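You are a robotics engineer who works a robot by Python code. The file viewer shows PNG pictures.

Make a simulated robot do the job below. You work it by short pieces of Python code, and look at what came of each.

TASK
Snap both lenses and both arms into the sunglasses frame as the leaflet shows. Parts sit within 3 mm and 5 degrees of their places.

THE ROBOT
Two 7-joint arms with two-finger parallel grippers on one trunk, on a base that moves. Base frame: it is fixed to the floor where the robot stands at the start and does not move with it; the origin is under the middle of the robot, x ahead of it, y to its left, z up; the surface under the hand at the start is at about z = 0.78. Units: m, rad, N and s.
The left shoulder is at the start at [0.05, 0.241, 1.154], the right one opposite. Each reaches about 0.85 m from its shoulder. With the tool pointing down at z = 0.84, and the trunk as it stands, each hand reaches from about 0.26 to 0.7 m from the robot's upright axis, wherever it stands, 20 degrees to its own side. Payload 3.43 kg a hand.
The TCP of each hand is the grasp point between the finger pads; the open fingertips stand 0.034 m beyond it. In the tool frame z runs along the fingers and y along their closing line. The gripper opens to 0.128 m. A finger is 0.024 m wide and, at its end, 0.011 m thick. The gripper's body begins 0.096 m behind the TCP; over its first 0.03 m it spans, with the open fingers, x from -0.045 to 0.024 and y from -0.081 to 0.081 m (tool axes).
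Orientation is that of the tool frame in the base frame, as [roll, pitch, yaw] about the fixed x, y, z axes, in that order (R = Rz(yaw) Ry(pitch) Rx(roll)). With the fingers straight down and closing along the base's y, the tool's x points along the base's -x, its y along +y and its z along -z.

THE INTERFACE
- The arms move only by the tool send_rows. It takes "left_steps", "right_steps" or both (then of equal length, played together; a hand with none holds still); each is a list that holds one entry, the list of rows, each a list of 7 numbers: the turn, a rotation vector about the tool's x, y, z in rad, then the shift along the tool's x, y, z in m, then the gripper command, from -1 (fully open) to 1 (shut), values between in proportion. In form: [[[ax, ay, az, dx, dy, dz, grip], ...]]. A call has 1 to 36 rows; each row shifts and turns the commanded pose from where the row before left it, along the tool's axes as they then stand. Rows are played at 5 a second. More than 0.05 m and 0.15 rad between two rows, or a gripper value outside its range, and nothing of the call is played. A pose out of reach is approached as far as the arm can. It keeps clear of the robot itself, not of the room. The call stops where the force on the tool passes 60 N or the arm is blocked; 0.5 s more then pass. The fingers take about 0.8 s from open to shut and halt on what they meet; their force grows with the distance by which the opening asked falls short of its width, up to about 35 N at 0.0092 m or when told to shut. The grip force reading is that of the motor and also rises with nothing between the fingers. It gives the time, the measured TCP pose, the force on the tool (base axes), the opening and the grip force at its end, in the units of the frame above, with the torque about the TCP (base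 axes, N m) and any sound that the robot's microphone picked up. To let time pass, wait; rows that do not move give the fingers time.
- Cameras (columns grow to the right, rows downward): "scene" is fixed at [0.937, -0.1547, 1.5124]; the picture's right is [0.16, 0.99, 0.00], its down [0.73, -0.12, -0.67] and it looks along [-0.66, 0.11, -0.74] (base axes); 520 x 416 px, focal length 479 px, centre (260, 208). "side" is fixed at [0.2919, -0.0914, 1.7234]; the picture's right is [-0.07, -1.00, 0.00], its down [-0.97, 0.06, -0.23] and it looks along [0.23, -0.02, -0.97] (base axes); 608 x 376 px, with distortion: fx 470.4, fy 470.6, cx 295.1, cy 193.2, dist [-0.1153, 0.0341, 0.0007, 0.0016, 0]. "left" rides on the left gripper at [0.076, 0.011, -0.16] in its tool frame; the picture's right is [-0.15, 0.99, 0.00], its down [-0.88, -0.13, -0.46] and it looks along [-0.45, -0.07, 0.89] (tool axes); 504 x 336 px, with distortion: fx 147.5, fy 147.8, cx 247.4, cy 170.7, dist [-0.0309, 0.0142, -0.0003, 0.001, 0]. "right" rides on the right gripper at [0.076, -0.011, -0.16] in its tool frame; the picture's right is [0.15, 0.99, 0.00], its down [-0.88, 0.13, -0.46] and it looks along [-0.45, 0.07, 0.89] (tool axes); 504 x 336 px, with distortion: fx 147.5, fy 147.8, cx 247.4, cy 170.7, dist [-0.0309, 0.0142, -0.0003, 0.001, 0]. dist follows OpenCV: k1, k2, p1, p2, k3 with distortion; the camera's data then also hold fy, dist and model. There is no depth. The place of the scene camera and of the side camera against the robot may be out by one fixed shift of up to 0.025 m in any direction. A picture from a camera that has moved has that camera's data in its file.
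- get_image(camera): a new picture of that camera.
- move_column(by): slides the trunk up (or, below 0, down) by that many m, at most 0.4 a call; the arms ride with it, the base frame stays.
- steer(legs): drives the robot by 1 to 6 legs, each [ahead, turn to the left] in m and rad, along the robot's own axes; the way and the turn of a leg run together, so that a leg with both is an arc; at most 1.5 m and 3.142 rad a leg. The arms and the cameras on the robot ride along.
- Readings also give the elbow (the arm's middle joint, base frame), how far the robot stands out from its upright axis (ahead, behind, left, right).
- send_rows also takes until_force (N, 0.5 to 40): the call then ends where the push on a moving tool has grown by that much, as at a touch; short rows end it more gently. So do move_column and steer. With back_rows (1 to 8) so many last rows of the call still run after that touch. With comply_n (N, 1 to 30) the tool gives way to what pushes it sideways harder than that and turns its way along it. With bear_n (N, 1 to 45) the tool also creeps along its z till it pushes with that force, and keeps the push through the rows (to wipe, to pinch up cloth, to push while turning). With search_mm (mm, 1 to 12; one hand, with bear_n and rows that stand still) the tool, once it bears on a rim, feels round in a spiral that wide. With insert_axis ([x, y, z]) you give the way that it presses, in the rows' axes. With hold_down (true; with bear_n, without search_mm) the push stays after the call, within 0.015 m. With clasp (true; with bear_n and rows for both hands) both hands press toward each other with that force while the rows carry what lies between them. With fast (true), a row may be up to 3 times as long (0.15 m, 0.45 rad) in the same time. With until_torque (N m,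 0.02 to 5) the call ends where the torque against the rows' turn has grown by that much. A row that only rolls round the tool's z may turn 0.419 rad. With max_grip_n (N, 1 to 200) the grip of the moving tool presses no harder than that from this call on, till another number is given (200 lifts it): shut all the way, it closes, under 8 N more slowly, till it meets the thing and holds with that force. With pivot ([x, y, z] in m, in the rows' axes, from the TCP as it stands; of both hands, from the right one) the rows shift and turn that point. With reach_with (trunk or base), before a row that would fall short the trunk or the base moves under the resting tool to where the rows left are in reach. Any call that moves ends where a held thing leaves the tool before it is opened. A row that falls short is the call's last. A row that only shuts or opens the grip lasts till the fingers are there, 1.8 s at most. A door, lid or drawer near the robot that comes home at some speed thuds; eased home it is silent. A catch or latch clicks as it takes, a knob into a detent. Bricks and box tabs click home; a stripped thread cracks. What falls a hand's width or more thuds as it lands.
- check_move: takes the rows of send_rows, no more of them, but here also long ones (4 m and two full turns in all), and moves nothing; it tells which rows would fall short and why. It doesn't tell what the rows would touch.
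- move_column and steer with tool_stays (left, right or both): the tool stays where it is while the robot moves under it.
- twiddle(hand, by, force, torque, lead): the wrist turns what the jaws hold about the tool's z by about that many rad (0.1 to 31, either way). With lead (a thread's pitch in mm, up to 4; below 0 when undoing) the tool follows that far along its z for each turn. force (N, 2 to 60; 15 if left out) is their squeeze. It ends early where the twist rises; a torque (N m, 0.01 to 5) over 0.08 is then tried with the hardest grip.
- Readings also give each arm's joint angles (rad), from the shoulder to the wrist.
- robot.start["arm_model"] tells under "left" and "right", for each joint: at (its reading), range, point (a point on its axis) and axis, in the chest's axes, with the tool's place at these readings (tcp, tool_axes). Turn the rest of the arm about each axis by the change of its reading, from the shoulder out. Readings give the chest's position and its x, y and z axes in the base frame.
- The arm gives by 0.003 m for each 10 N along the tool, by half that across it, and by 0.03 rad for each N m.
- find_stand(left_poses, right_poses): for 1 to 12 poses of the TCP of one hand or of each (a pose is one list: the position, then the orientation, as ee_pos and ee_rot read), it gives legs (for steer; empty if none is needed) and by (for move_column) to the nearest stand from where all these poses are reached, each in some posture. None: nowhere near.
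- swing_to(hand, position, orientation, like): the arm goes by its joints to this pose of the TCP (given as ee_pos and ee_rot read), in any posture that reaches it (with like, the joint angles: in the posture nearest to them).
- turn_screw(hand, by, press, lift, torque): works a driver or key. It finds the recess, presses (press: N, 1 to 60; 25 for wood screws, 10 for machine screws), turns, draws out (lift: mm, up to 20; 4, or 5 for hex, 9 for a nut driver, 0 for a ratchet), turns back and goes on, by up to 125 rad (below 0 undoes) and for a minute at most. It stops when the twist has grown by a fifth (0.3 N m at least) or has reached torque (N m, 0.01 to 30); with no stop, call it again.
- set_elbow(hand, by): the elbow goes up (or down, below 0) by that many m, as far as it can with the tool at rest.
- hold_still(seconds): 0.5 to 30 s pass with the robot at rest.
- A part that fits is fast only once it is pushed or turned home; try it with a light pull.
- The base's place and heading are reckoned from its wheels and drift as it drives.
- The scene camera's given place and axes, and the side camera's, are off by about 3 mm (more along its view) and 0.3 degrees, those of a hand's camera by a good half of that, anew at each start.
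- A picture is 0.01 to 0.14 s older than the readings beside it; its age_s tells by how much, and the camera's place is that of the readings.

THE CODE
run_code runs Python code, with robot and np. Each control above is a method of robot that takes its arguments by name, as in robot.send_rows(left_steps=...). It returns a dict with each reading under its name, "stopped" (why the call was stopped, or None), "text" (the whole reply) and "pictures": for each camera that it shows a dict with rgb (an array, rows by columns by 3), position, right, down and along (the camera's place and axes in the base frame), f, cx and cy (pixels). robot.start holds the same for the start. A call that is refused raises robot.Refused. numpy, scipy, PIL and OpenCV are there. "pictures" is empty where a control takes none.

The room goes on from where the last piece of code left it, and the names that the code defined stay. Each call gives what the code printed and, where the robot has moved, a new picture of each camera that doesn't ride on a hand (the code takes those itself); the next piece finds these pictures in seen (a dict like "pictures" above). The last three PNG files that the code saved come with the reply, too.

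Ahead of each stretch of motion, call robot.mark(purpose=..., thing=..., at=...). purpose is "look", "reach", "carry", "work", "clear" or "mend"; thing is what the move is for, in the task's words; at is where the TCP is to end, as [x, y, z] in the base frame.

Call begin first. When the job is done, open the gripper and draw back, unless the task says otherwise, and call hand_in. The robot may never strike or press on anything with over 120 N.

Request:
begin()

```text
The code runs in /workdir/runs/start0.
clock: 0.0
left_ee_pos: [0.3708, 0.0365, 1.0584]
left_ee_rot: [3.141, 0.003, 3.141]
left_ft_force: [0.7, -0.4, -0.6]
left_moment: [0.01, 0.04, 0.02]
left_gripper_width: 0.1282
left_gripper_force: 0.1
left_joint angles: [1.688, 0.318, -1.244, 1.824, 1.78, -1.89, 1.559]
left_elbow: [0.3471, 0.3202, 1.1972]
right_ee_pos: [0.3032, -0.2152, 1.0802]
right_ee_rot: [3.14, -0.001, 3.141]
right_ft_force: [0.9, 0.2, 0.6]
right_moment: [0.03, -0.02, -0.03]
right_gripper_width: 0.128
right_gripper_force: 0.0
right_joint angles: [-0.283, 2.34, 0.74, 2.238, -0.794, 1.356, -2.159]
right_elbow: [0.1252, -0.4529, 1.3681]
trunk travel left (down, up): [-0.325, 0.076]
robot x, y, heading: [0.0029, 0.0011, 0.001]
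stands out: [0.419, 0.28, 0.381, 0.525]
chest position: [-0.0011, 0.0003, 1.1529]
chest axes: [[1.0, 0.0, 0.0], [0.0, 1.0, 0.0], [0.0, 0.0, 1.0]]
at 0 s; pictures: scene, side
```

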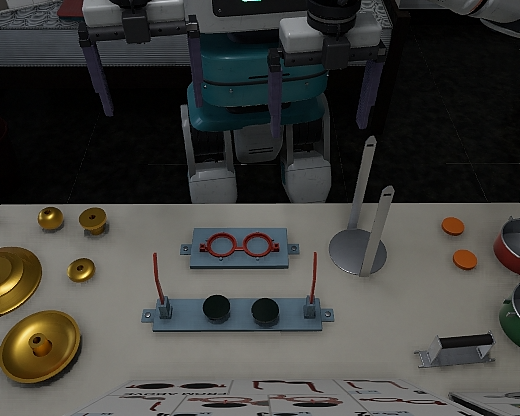

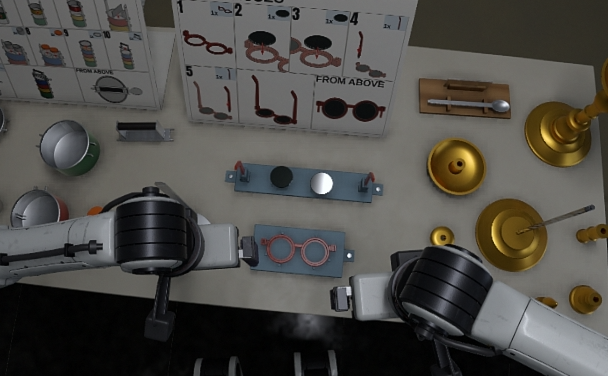

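```python
from PIL import Image
import cv2
print(robot.start.keys())
P={}
for c in ['scene','side','left','right']:
    r=robot.get_image(camera=c)
    p=r['pictures'][c]
    P[c]=p
    print(c,{k:v for k,v in p.items() if k!='rgb'})
def save(p,name,box=None,s=2):
    im=Image.fromarray(np.asarray(p['rgb'] if isinstance(p,dict) else p).astype(np.uint8))
    if box: im=im.crop(box)
    im=im.resize((int(im.width*s),int(im.height*s)),Image.BICUBIC)
    im.save(name)
save(P['side'],'a.png',(160,0,430,150),5)
save(P['left'],'b.png',None,2.5)
save(P['right'],'c.png',None,2.5)
print(robot.start['arm_model'])
```

```text
dict_keys(['stopped', 'text', 'clock', 'left_ee_pos', 'left_ee_rot', 'left_ft_force', 'left_moment', 'left_gripper_width', 'left_gripper_force', 'left_joint angles', 'left_elbow', 'right_ee_pos', 'right_ee_rot', 'right_ft_force', 'right_moment', 'right_gripper_width', 'right_gripper_force', 'right_joint angles', 'right_elbow', 'trunk travel left (down, up)', 'robot x, y, heading', 'stands out', 'chest position', 'chest axes', 'pictures', 'arm_model'])
scene {'position': array([ 0.937 , -0.1547,  1.5124]), 'right': array([0.1645, 0.9864, 0.    ]), 'down': array([ 0.7303, -0.1218, -0.6721]), 'along': array([-0.663 ,  0.1106, -0.7404]), 'f': 479.1, 'cx': 260.0, 'cy': 208.0, 'age_s': 0.068}
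side {'position': array([ 0.2919, -0.0914,  1.7234]), 'right': array([-0.0658, -0.9978,  0.    ]), 'down': array([-0.9707,  0.064 , -0.2317]), 'along': array([ 0.2312, -0.0152, -0.9728]), 'f': 470.4, 'cx': 295.1, 'cy': 193.2, 'fy': 470.6, 'dist': array([-0.1153,  0.0341,  0.0007,  0.0016,  0.    ]), 'model': 'radial', 'age_s': 0.063}
left {'position': array([0.2956, 0.0476, 1.2167]), 'right': array([ 1.468e-01,  9.891e-01, -5.000e-04]), 'down': array([ 0.88  , -0.1303,  0.4566]), 'along': array([ 0.4516, -0.0674, -0.8897]), 'f': 147.5, 'cx': 247.4, 'cy': 170.7, 'fy': 147.8, 'dist': array([-0.0309,  0.0142, -0.0003,  0.001 ,  0.    ]), 'model': 'radial', 'age_s': 0.089}
right {'position': array([ 0.2273, -0.2272,  1.2398]), 'right': array([-0.1444,  0.9895,  0.0023]), 'down': array([0.8811, 0.1275, 0.4556]), 'along': array([ 0.4505,  0.0678, -0.8902]), 'f': 147.5, 'cx': 247.4, 'cy': 170.7, 'fy': 147.8, 'dist': array([-0.0309,  0.0142, -0.0003,  0.001 ,  0.    ]), 'model': 'radial', 'age_s': 0.075}
{'left': {'at': [1.68826, 0.31835, -1.24372, 1.82317, 1.77989, -1.89072, 1.55806], 'range': [[-1.15192, 2.96706], [-0.40143, 2.56563], [-2.56563, 2.56563], [0.03491, 2.51327], [-2.86234, 2.86234], [-2.00713, 2.00713], [-3.00197, 3.00197]], 'point': [[0.05, 0.1768, 0.0], [0.05, 0.2412, 0.0], [0.1377, 0.2703, 0.0104], [0.3475, 0.3202, 0.0416], [0.3683, 0.2306, 0.0757], [0.371, 0.037, 0.14], [0.3709, 0.037, 0.085]], 'axis': [[0.0, -1.0, 0.0], [-0.1172, 0.0, 0.9931], [-0.9432, -0.3129, -0.1113], [0.2108, -0.3052, -0.9287], [-0.013, 0.9491, -0.3148], [-0.9999, -0.0134, 0.0009], [0.0009, 0.0004, 1.0]], 'slides': [False, False, False, False, False, False, False], 'tcp': [0.3708, 0.0369, -0.096], 'tool_axes': [[-1.0, -0.0007, 0.0009], [-0.0007, 1.0, -0.0004], [-0.0009, -0.0004, -1.0]]},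 'right': {'at': [-0.28327, 2.34101, 0.74002, 2.23838, -0.79412, 1.35647, -2.1588], 'range': [[-1.15192, 2.96706], [-0.40143, 2.56563], [-2.56563, 2.56563], [0.03491, 2.51327], [-2.86234, 2.86234], [-2.00713, 2.00713], [-3.00197, 3.00197]], 'point': [[0.05, -0.1767, 0.0], [0.05, -0.2411, 0.0], [0.0681, -0.3079, 0.0622], [0.1272, -0.4543, 0.2124], [0.1928, -0.3817, 0.2059], [0.3035, -0.2158, 0.1628], [0.3036, -0.2157, 0.1078]], 'axis': [[0.0, -1.0, 0.0], [-0.9601, 0.0, 0.2796], [0.1947, -0.7177, 0.6685], [-0.4993, 0.5142, 0.6974], [0.5426, 0.8131, -0.211], [-0.8318, 0.5551, 0.0003], [0.0007, 0.0016, -1.0]], 'slides': [False, False, False, False, False, False, False], 'tcp': [0.3037, -0.2154, -0.0732], 'tool_axes': [[-1.0, 0.0005, -0.0007], [0.0005, 1.0, 0.0016], [0.0007, 0.0016, -1.0]]}}
at 0 s; pictures: a.png, b.png, c.png
```

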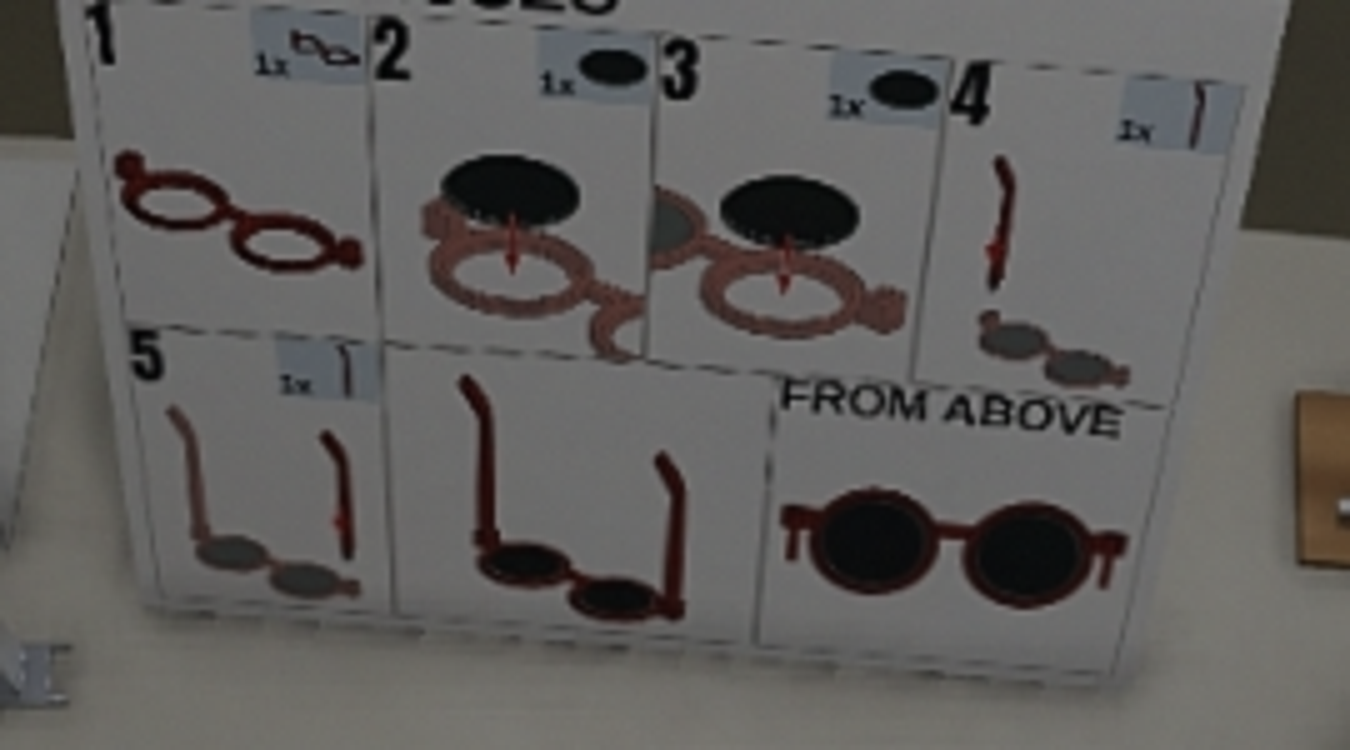

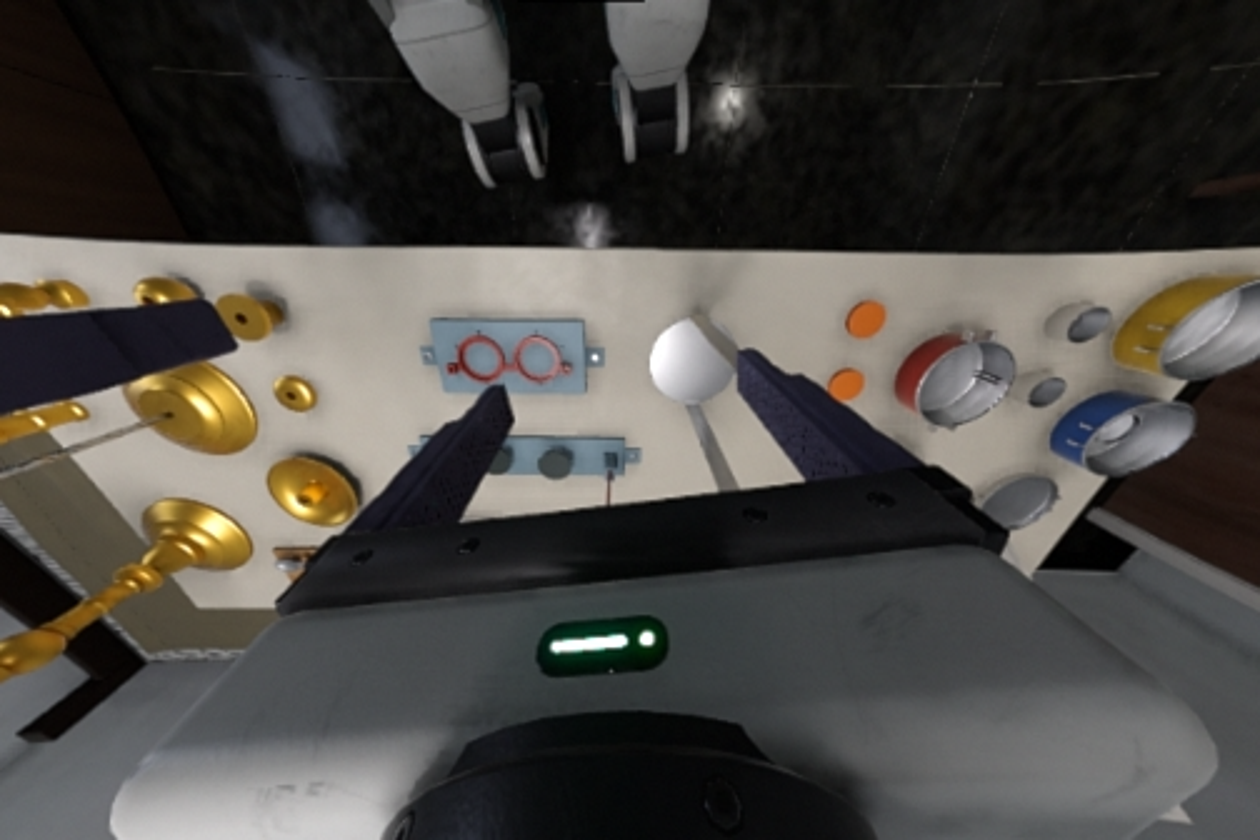

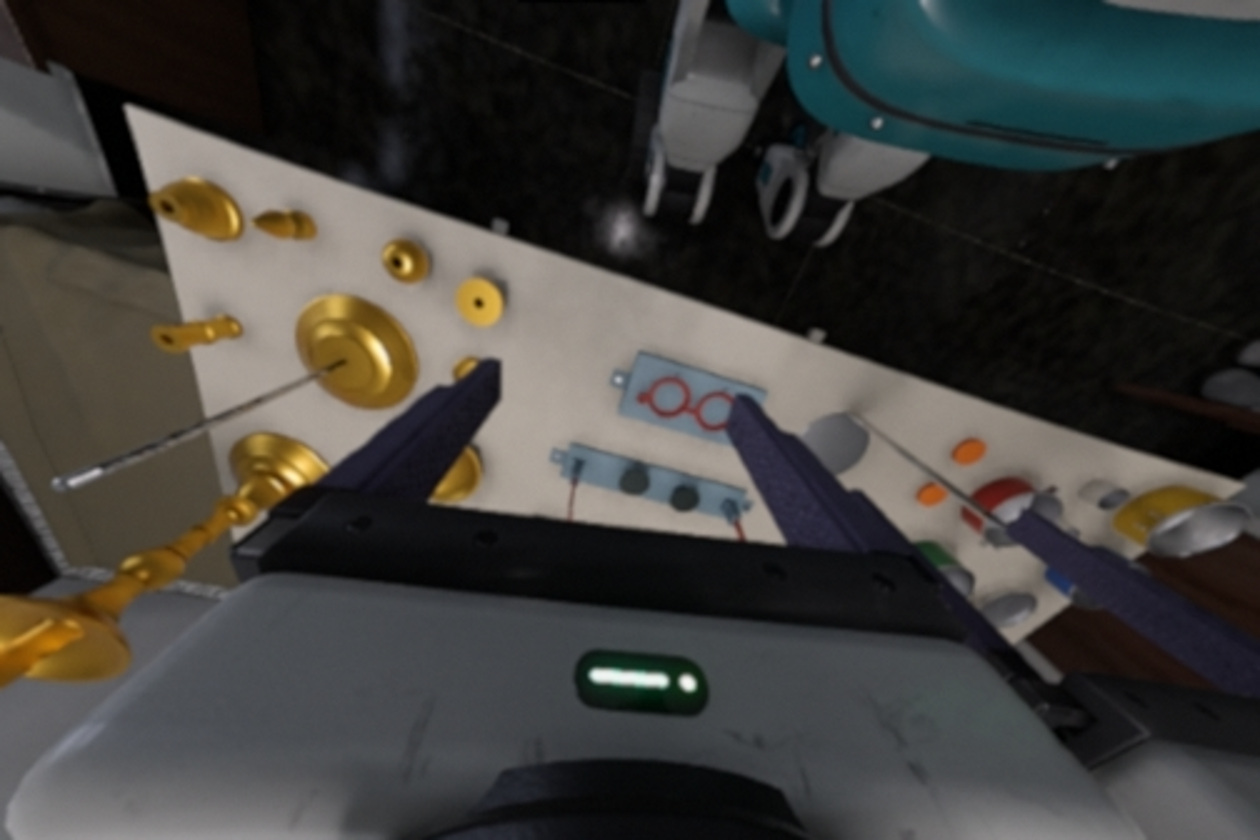

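```python
def savez(p,name,box,s,gain=1.0,grid=0):
    a=np.asarray(p['rgb'] if isinstance(p,dict) else p).astype(np.float32)
    a=np.clip(a*gain,0,255).astype(np.uint8)
    im=Image.fromarray(a).crop(box)
    im=im.resize((int(im.width*s),int(im.height*s)),Image.LANCZOS)
    a=np.array(im)
    if grid:
        for x in range((box[0]//grid+1)*grid,box[2],grid):
            X=int((x+0.5-box[0])*s); cv2.line(a,(X,0),(X,8),(255,255,0),1); cv2.putText(a,str(x),(X-12,20),0,0.4,(255,255,0),1)
        for y in range((box[1]//grid+1)*grid,box[3],grid):
            Y=int((y+0.5-box[1])*s); cv2.line(a,(0,Y),(8,Y),(255,255,0),1); cv2.putText(a,str(y),(10,Y+4),0,0.4,(255,255,0),1)
    Image.fromarray(a).save(name)
savez(P['scene'],'a.png',(130,215,350,345),7,1.6,10)
savez(P['side'],'b.png',(215,150,395,290),8,1.6,10)
savez(P['left'],'c.png',(155,115,275,210),11,1.3,10)
```

```text
at 0 s; pictures: a.png, b.png, c.png
```

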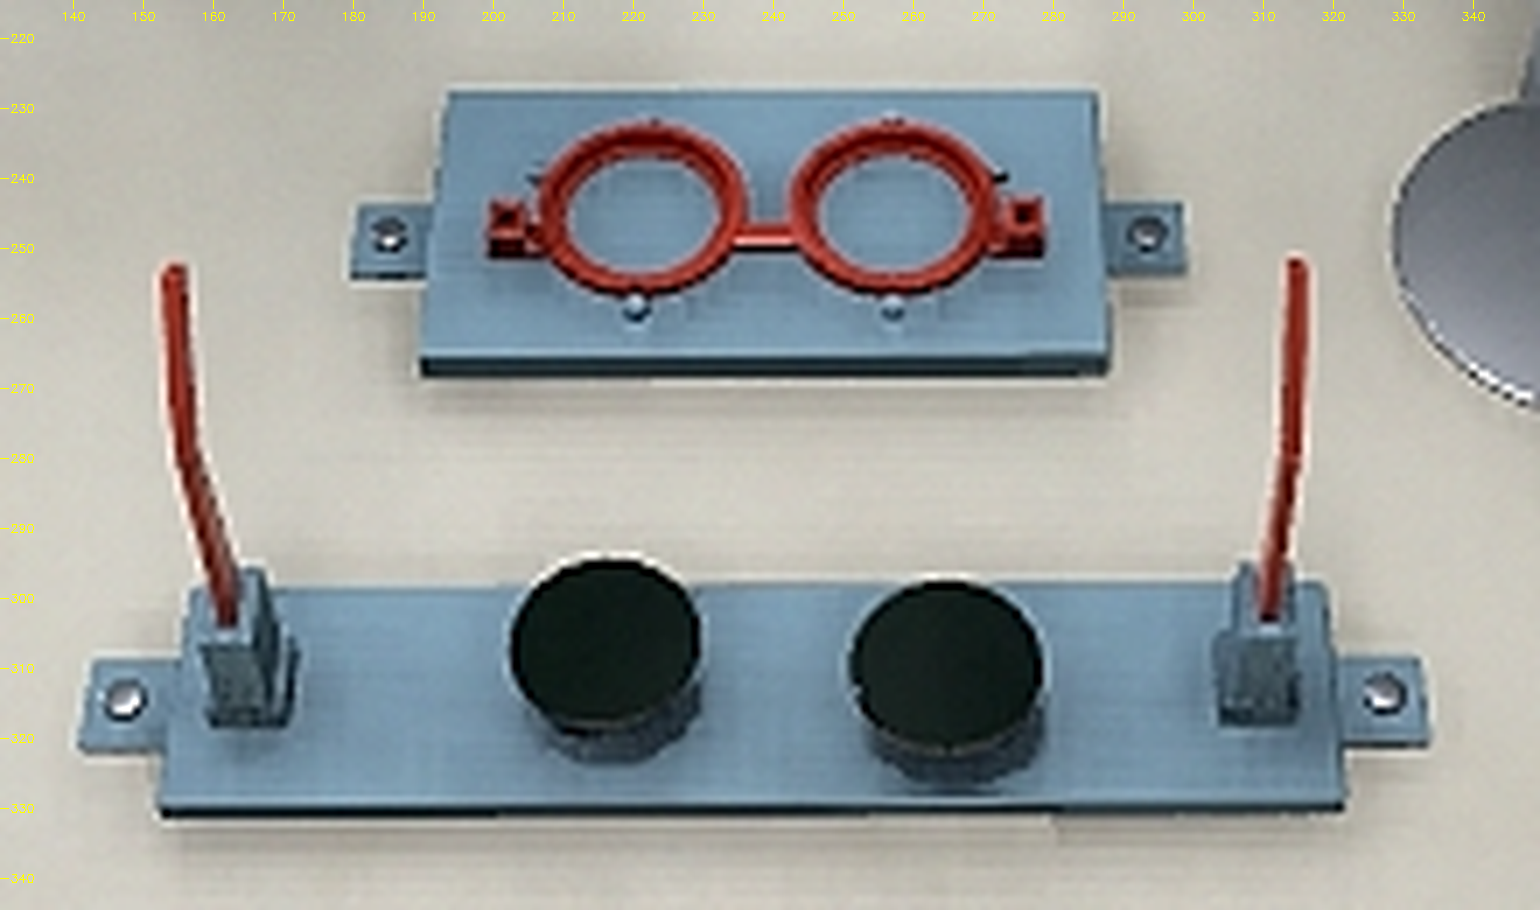

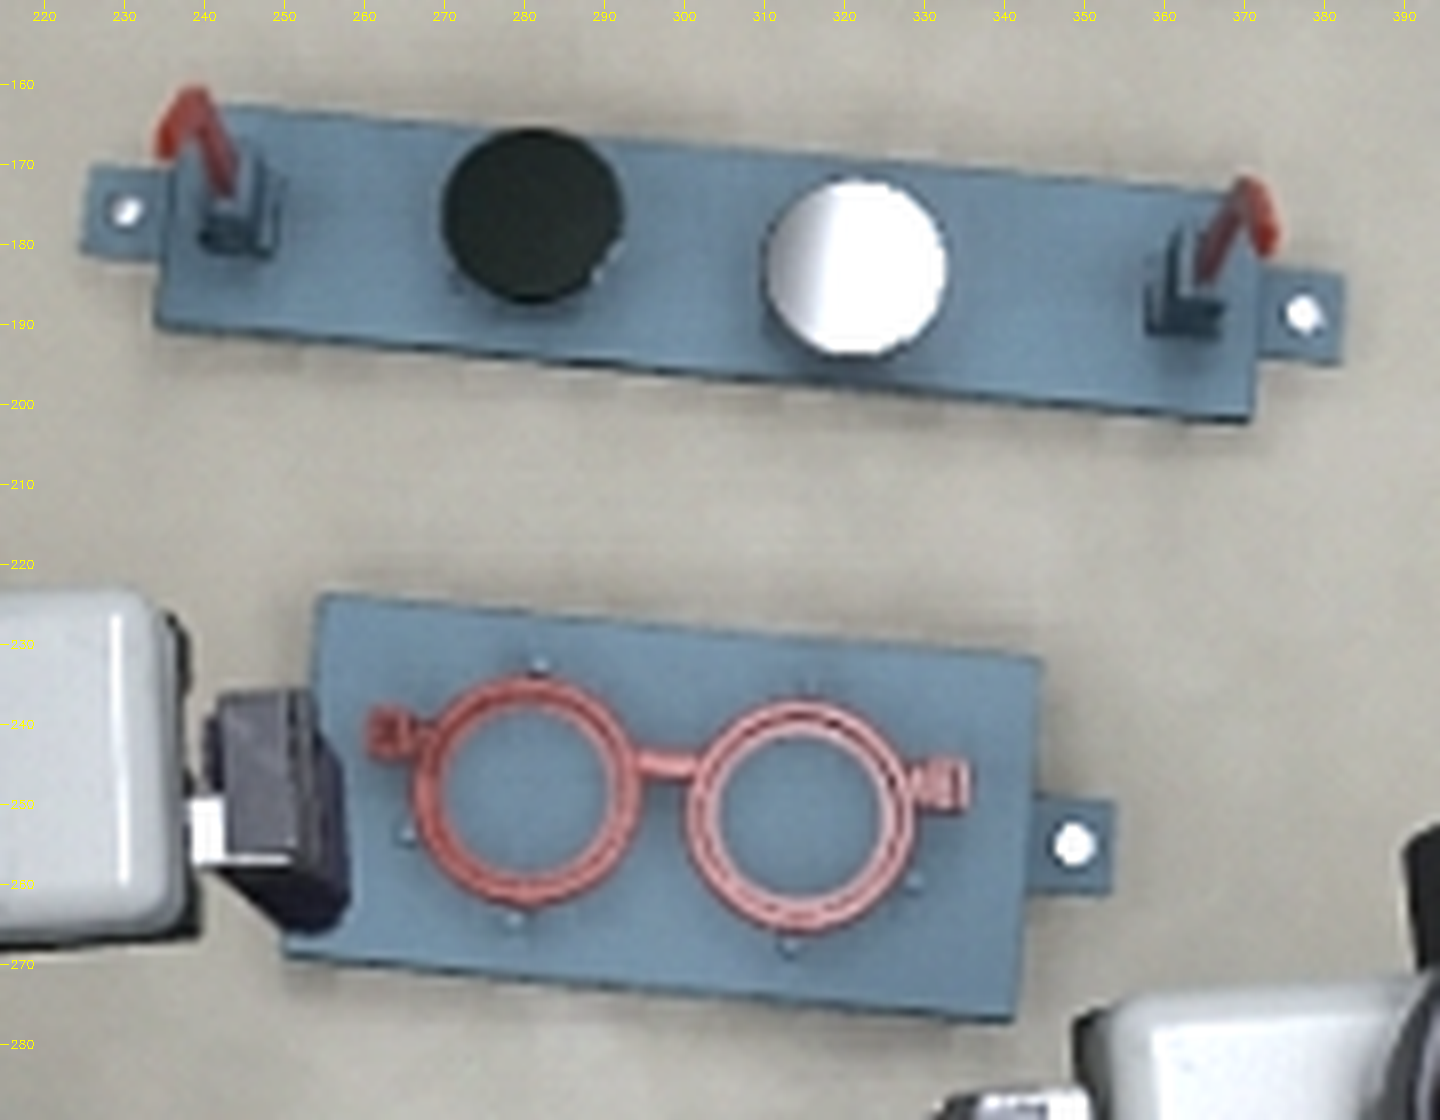

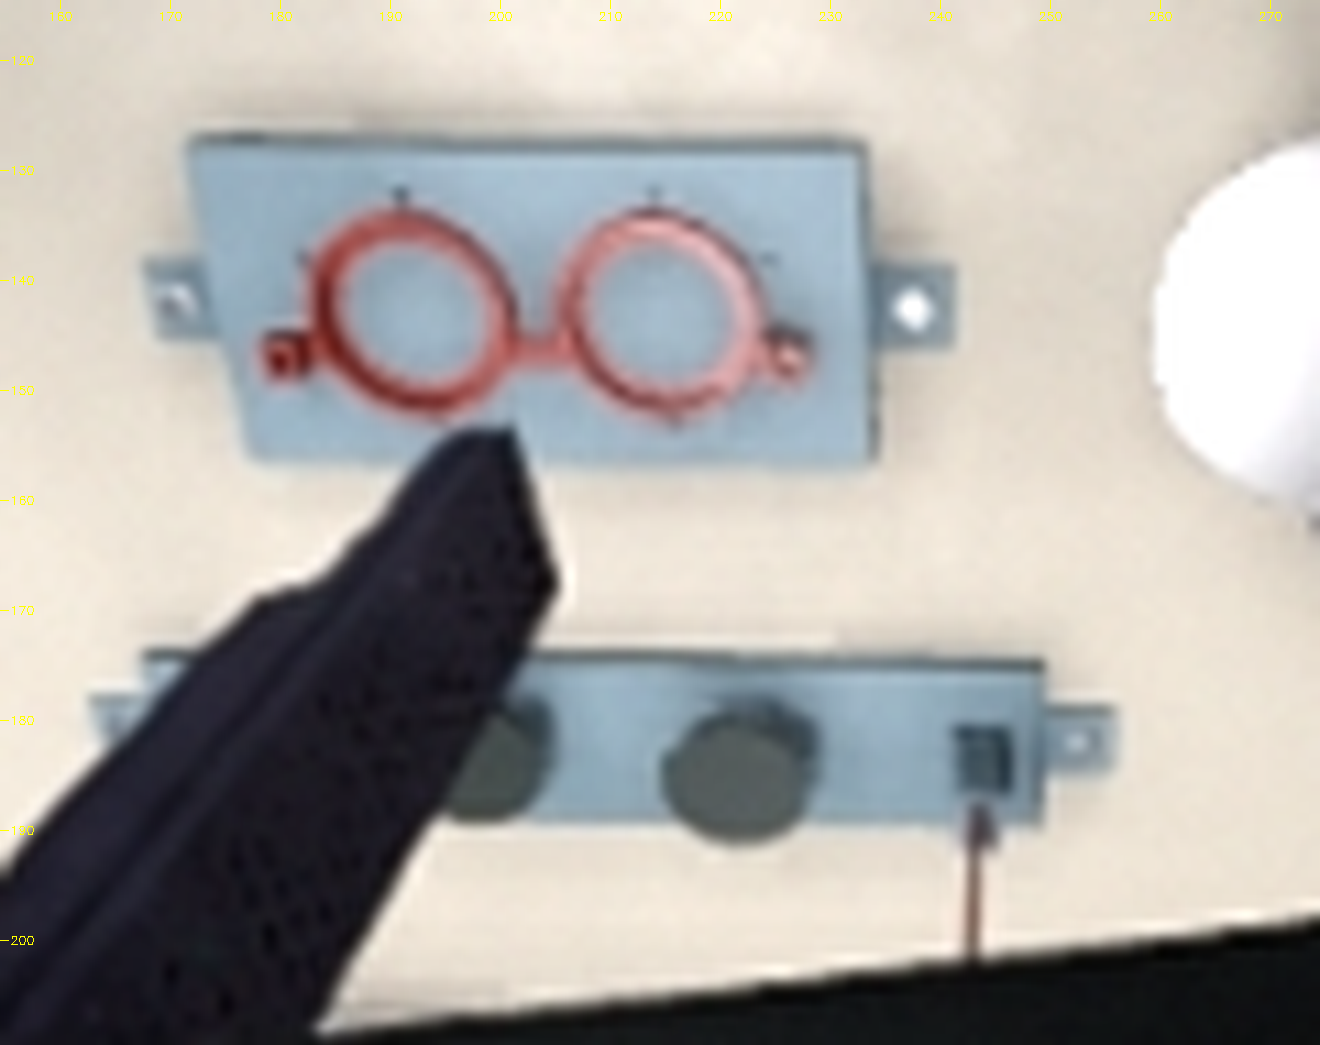

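```python
savez(P['right'],'a.png',(210,130,320,225),11,1.3,10)
savez(P['scene'],'b.png',(190,222,290,272),15,1.6,5)
savez(P['side'],'c.png',(250,220,350,280),15,1.5,5)
```

```text
at 0 s; pictures: a.png, b.png, c.png
```

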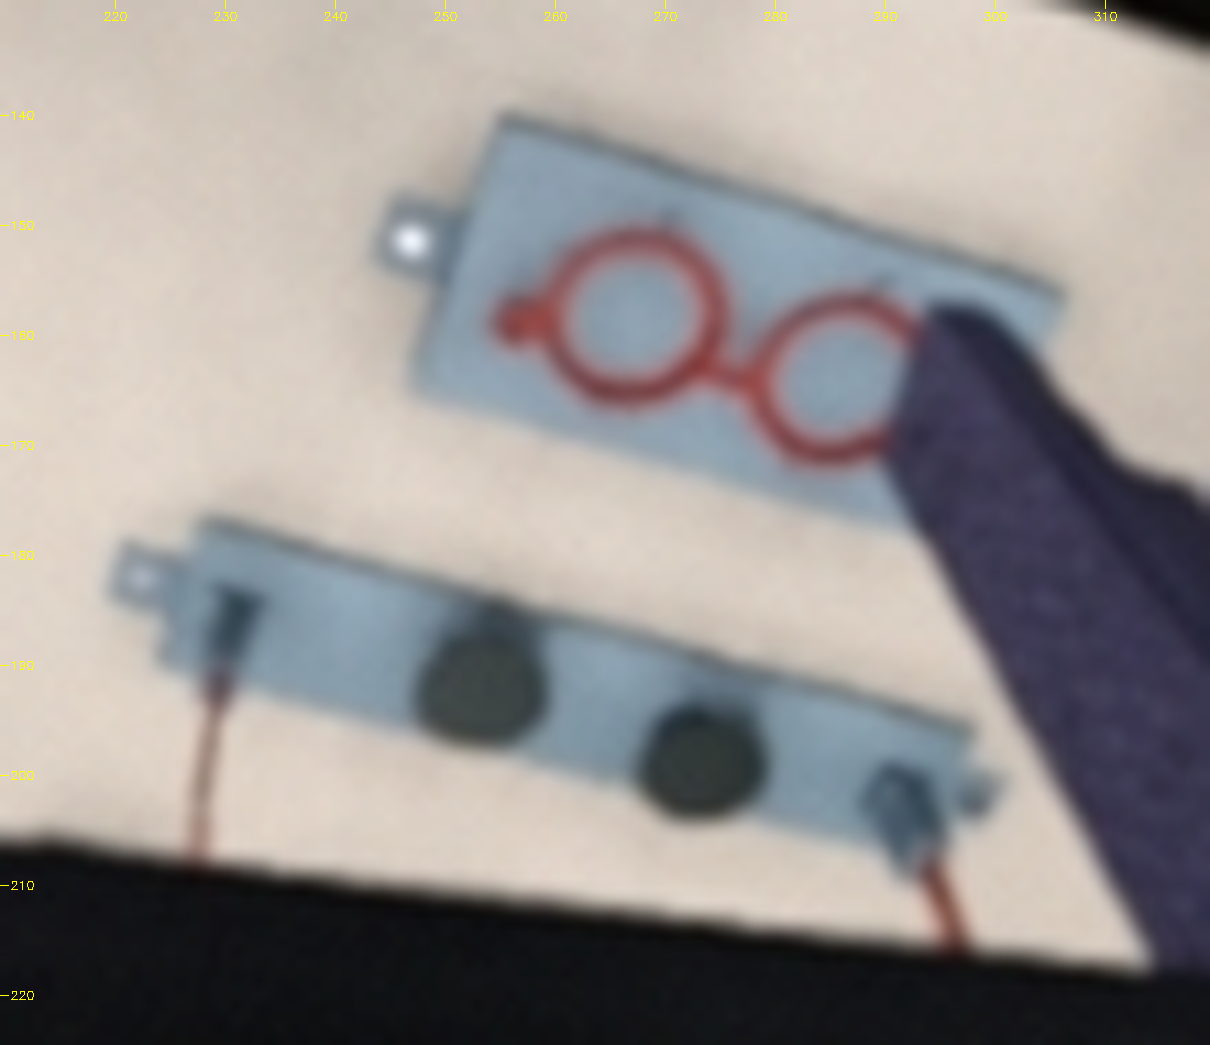

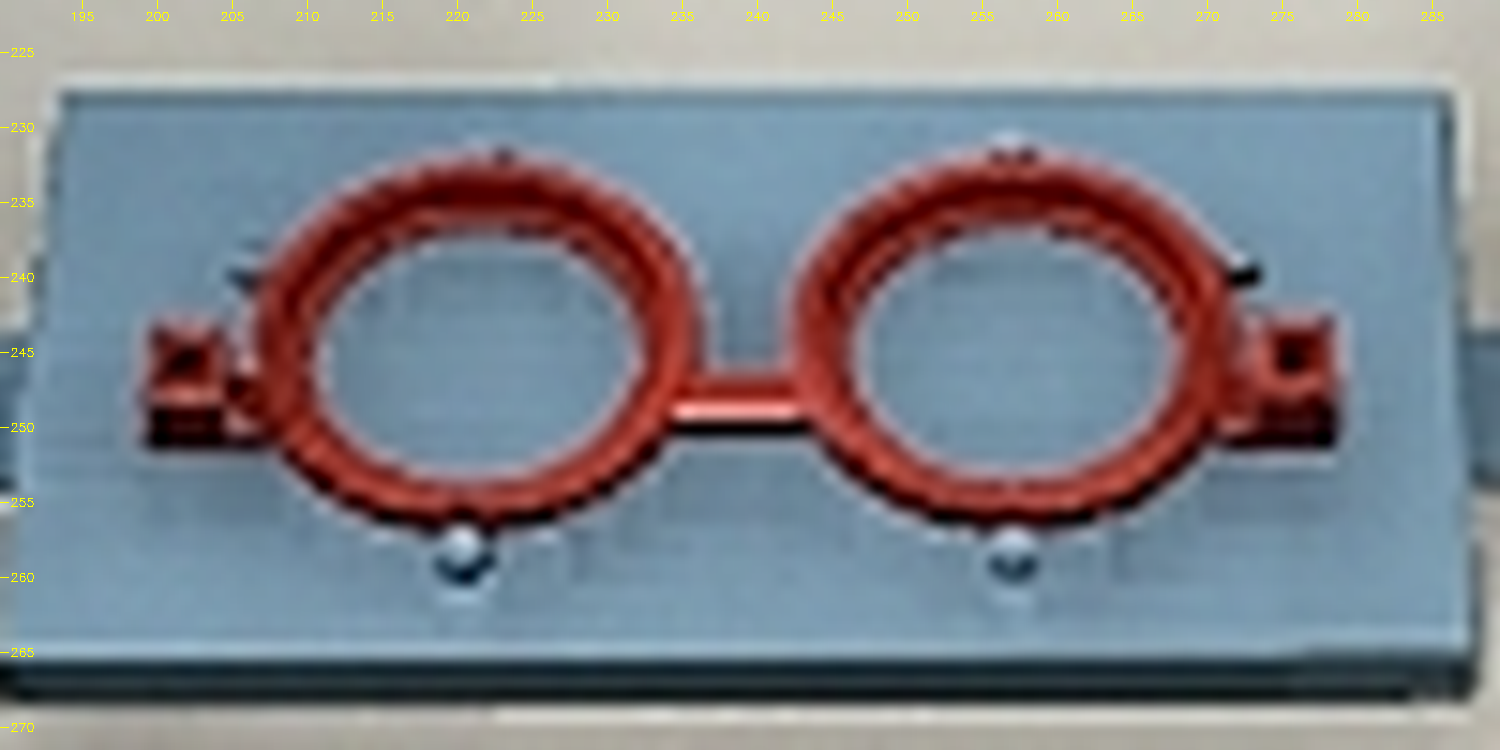

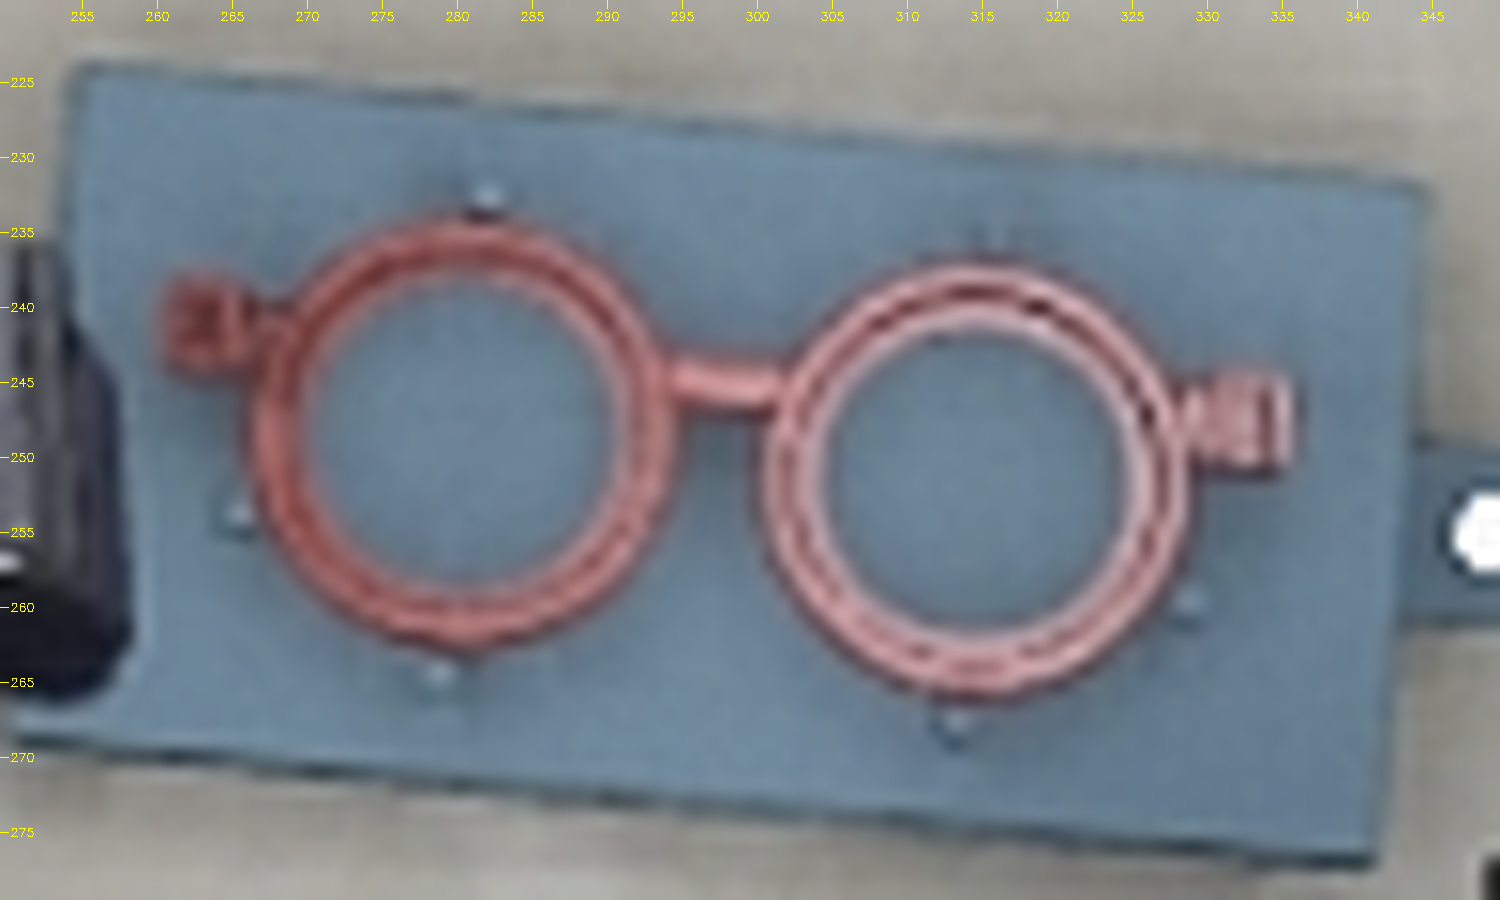

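```python
from scipy.optimize import least_squares
from scipy.spatial.transform import Rotation as Rot
np.set_printoptions(precision=4,suppress=True,linewidth=160)
def camR(p):
    M=np.array([p['right'],p['down'],p['along']],float)
    u,s,vt=np.linalg.svd(M); return u@vt
def proj(p,X,dp=np.zeros(3),dr=np.zeros(3)):
    X=np.atleast_2d(X)
    R=Rot.from_rotvec(dr).as_matrix()@camR(p)
    c=(X-(np.array(p['position'])+dp))@R.T
    x=c[:,0]/c[:,2]; y=c[:,1]/c[:,2]
    d=p.get('dist',None)
    if d is not None:
        k1,k2,p1,p2,k3=d; r2=x*x+y*y; k=1+k1*r2+k2*r2*r2+k3*r2**3
        x,y=x*k+2*p1*x*y+p2*(r2+2*x*x), y*k+p1*(r2+2*y*y)+2*p2*x*y
    return np.stack([p['f']*x+p['cx'],p.get('fy',p['f'])*y+p['cy']],1)
def z2p(box,s,X,Y): return (box[0]+X/s-0.5, box[1]+Y/s-0.5)
sc=lambda X,Y:z2p((130,215),7,X,Y); sd=lambda X,Y:z2p((215,150),8,X,Y); lf=lambda X,Y:z2p((155,115),11,X,Y); rt=lambda X,Y:z2p((210,130),11,X,Y)
sc2=lambda X,Y:z2p((190,222),15,X,Y); sd2=lambda X,Y:z2p((250,220),15,X,Y)
obs={
'jsR':dict(scene=sc(390,235),side=sd(1073,845),left=lf(177,299),right=rt(410,241)),
'jsL':dict(scene=sc(1148,233),left=lf(912,308)),
'rsR':dict(scene=sc(124,700),side=sd(1303,314),right=rt(142,578)),
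'rsL':dict(scene=sc(1384,693),side=sd(127,211),left=lf(1079,741)),
'jnR':dict(scene=sc(449,91),side=sd(1016,1015),left=lf(188,146),right=rt(497,120)),
'jnL':dict(scene=sc(1098,91),side=sd(284,951),left=lf(862,153),right=rt(1068,296)),
'jfL':dict(scene=sc(1111,357),side=sd(319,592),left=lf(874,466)),
'jfR':dict(scene=sc(420,358),side=sd(1044,659),left=lf(249,461),right=rt(410,392)),
'rnR':dict(scene=sc(192,587),side=sd(1251,417),left=lf(141,660),right=rt(199,522)),
'rnL':dict(scene=sc(1325,581),side=sd(154,323),left=lf(1045,670),right=rt(975,733)),
'rfL':dict(scene=sc(1345,800),left=lf(1043,826)),
'rfR':dict(scene=sc(160,804),right=rt(155,668)),
'lensR':dict(scene=sc(605,640),side=sd(855,267),right=rt(481,693)),
'lensL':dict(scene=sc(946,662),side=sd(532,214),left=lf(737,777),right=rt(702,766)),
'rimR':dict(scene=sc2(478,335),side=sd2(976,480),left=lf(411,312),right=rt(633,318)),
'rimL':dict(scene=sc2(1012,333),side=sd2(461,432),left=lf(660,314)),
'sockR':dict(scene=sc2(184,366),side=sd2(1247,421),left=lf(285,358),right=rt(515,324)),
'sockL':dict(scene=sc2(1294,361),side=sd2(203,322),left=lf(788,358)),
'tipR':dict(scene=sc(173,270),side=sd(1268,243)),
'tipL':dict(scene=sc(1297,265),side=sd(166,146)),
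'bendR':dict(scene=sc(187,455),side=sd(1247,187)),
'bendL':dict(scene=sc(1292,452),side=sd(195,98)),
'holdR':dict(scene=sc(227,620),side=sd(1207,270),right=rt(217,693)),
'holdL':dict(scene=sc(1270,614),side=sd(226,190),left=lf(979,815),right=rt(930,870)),
}
names=list(obs)
def solve(shared):
    def unpack(v):
        X=v[:3*len(names)].reshape(-1,3); w=v[3*len(names):]
        cams={c:(w[6*i:6*i+3].copy(),w[6*i+3:6*i+6]) for i,c in enumerate(['scene','side','left','right'])}
        return X,cams,w[24:27],w[27:30]
    def res(v):
        X,cams,s1,s2=unpack(v); r=[]
        for i,n in enumerate(names):
            for c,uv in obs[n].items():
                dp=cams[c][0]+(s1 if c=='scene' else (s1 if shared else s2) if c=='side' else 0)
                r+=list((proj(P[c],X[i],dp,cams[c][1])[0]-uv)/0.35)
        for c in cams:
            k=1 if c in('scene','side') else 0.55
            r+=list(cams[c][0]/(0.002*k))+list(cams[c][1]/(0.0035*k))
        r+=list(s1/0.015)+list(s2/0.015)
        return np.array(r)
    v0=np.r_[np.tile([0.45,-0.1,0.8],len(names)),np.zeros(30)]
    s=least_squares(res,v0,x_scale=0.01)
    return s,unpack(s.x)
for sh in (True,False):
    s,(X,cams,s1,s2)=solve(sh)
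    print(sh,s.cost,s1,s2,cams)
    for n,x in zip(names,X): print(n,x)
```

```text
True 55.9344245475489 [ 0.0111  0.0007 -0.01  ] [0. 0. 0.] {'scene': (array([0.001 , 0.    , 0.0002]), array([0.005 , 0.0004, 0.0019])), 'side': (array([-0.0008, -0.    , -0.0004]), array([ 0.0039, -0.0007, -0.0028])), 'left': (array([ 0.0008, -0.0007,  0.0013]), array([0.0016, 0.0013, 0.0005])), 'right': (array([-0.0008,  0.0007, -0.0012]), array([-0.0022, -0.0013,  0.0007]))}
jsR [ 0.3868 -0.2032  0.7816]
jsL [ 0.4194 -0.0022  0.7816]
rsR [ 0.517  -0.2746  0.7809]
rsL [0.565  0.0249 0.782 ]
jnR [ 0.3459 -0.1837  0.7884]
jnL [ 0.374  -0.0071  0.7882]
jfL [ 0.4617 -0.0208  0.7877]
jfR [ 0.4329 -0.198   0.7879]
rnR [ 0.4907 -0.2573  0.785 ]
rnL [0.5344 0.0178 0.7852]
rfL [0.5922 0.0084 0.7846]
rfR [ 0.5479 -0.2663  0.7843]
lensR [ 0.5319 -0.1589  0.8018]
lensL [ 0.5508 -0.0797  0.8014]
rimR [ 0.3973 -0.1354  0.7934]
rimL [ 0.408  -0.0693  0.7936]
sockR [ 0.4019 -0.171   0.8004]
sockL [ 0.4235 -0.0367  0.8007]
tipR [ 0.5006 -0.2398  0.9249]
tipL [ 0.5387 -0.0025  0.9255]
bendR [ 0.5232 -0.2431  0.8886]
bendL [ 0.561  -0.0056  0.8879]
holdR [ 0.5231 -0.2443  0.8209]
holdL [ 0.5603 -0.005   0.8207]
False 55.398346707926486 [ 0.0168  0.0003 -0.0081] [ 0.0078  0.0006 -0.0078] {'scene': (array([ 0.0003,  0.    , -0.0001]), array([0.0039, 0.0005, 0.0018])), 'side': (array([ 0.0001,  0.    , -0.0001]), array([ 0.0012, -0.0006, -0.0028])), 'left': (array([ 0.0008, -0.0003,  0.0013]), array([0.0016, 0.0007, 0.0005])), 'right': (array([-0.001 ,  0.0002, -0.0012]), array([-0.0024, -0.0007,  0.0007]))}
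jsR [ 0.3875 -0.2039  0.7791]
jsL [ 0.4202 -0.0017  0.7791]
rsR [ 0.5185 -0.2757  0.7783]
rsL [0.5667 0.0255 0.7793]
jnR [ 0.3463 -0.1843  0.786 ]
jnL [ 0.3745 -0.0067  0.7858]
jfL [ 0.4628 -0.0204  0.7851]
jfR [ 0.4339 -0.1987  0.7854]
rnR [ 0.492  -0.2583  0.7824]
rnL [0.536  0.0184 0.7826]
rfL [0.5942 0.009  0.7819]
rfR [ 0.5496 -0.2674  0.7817]
lensR [ 0.5335 -0.1594  0.7993]
lensL [ 0.5525 -0.0797  0.7988]
rimR [ 0.398  -0.1357  0.791 ]
rimL [ 0.4088 -0.0692  0.7911]
sockR [ 0.4026 -0.1715  0.798 ]
sockL [ 0.4243 -0.0364  0.7983]
tipR [ 0.5018 -0.2408  0.9227]
tipL [ 0.5401 -0.0019  0.9233]
bendR [ 0.5246 -0.2442  0.8863]
bendL [ 0.5626 -0.005   0.8855]
holdR [ 0.5246 -0.2453  0.8185]
holdL [ 0.5621 -0.0045  0.8182]
at 0 s; pictures: none, as the robot has not moved
```

```python
s,(X,cams,s1,s2)=solve(True)
W=dict(zip(names,X))
CAL={c:(cams[c][0]+(s1 if c in('scene','side') else 0),cams[c][1]) for c in cams}
savez(P['scene'],'a.png',(250,0,430,290),4.5,2.2,10)
savez(P['right'],'b.png',(0,100,504,260),3,1.3,20)
savez(P['side'],'c.png',(0,100,608,376),2.5,1.5,20)
```

```text
at 0 s; pictures: a.png, b.png, c.png
```

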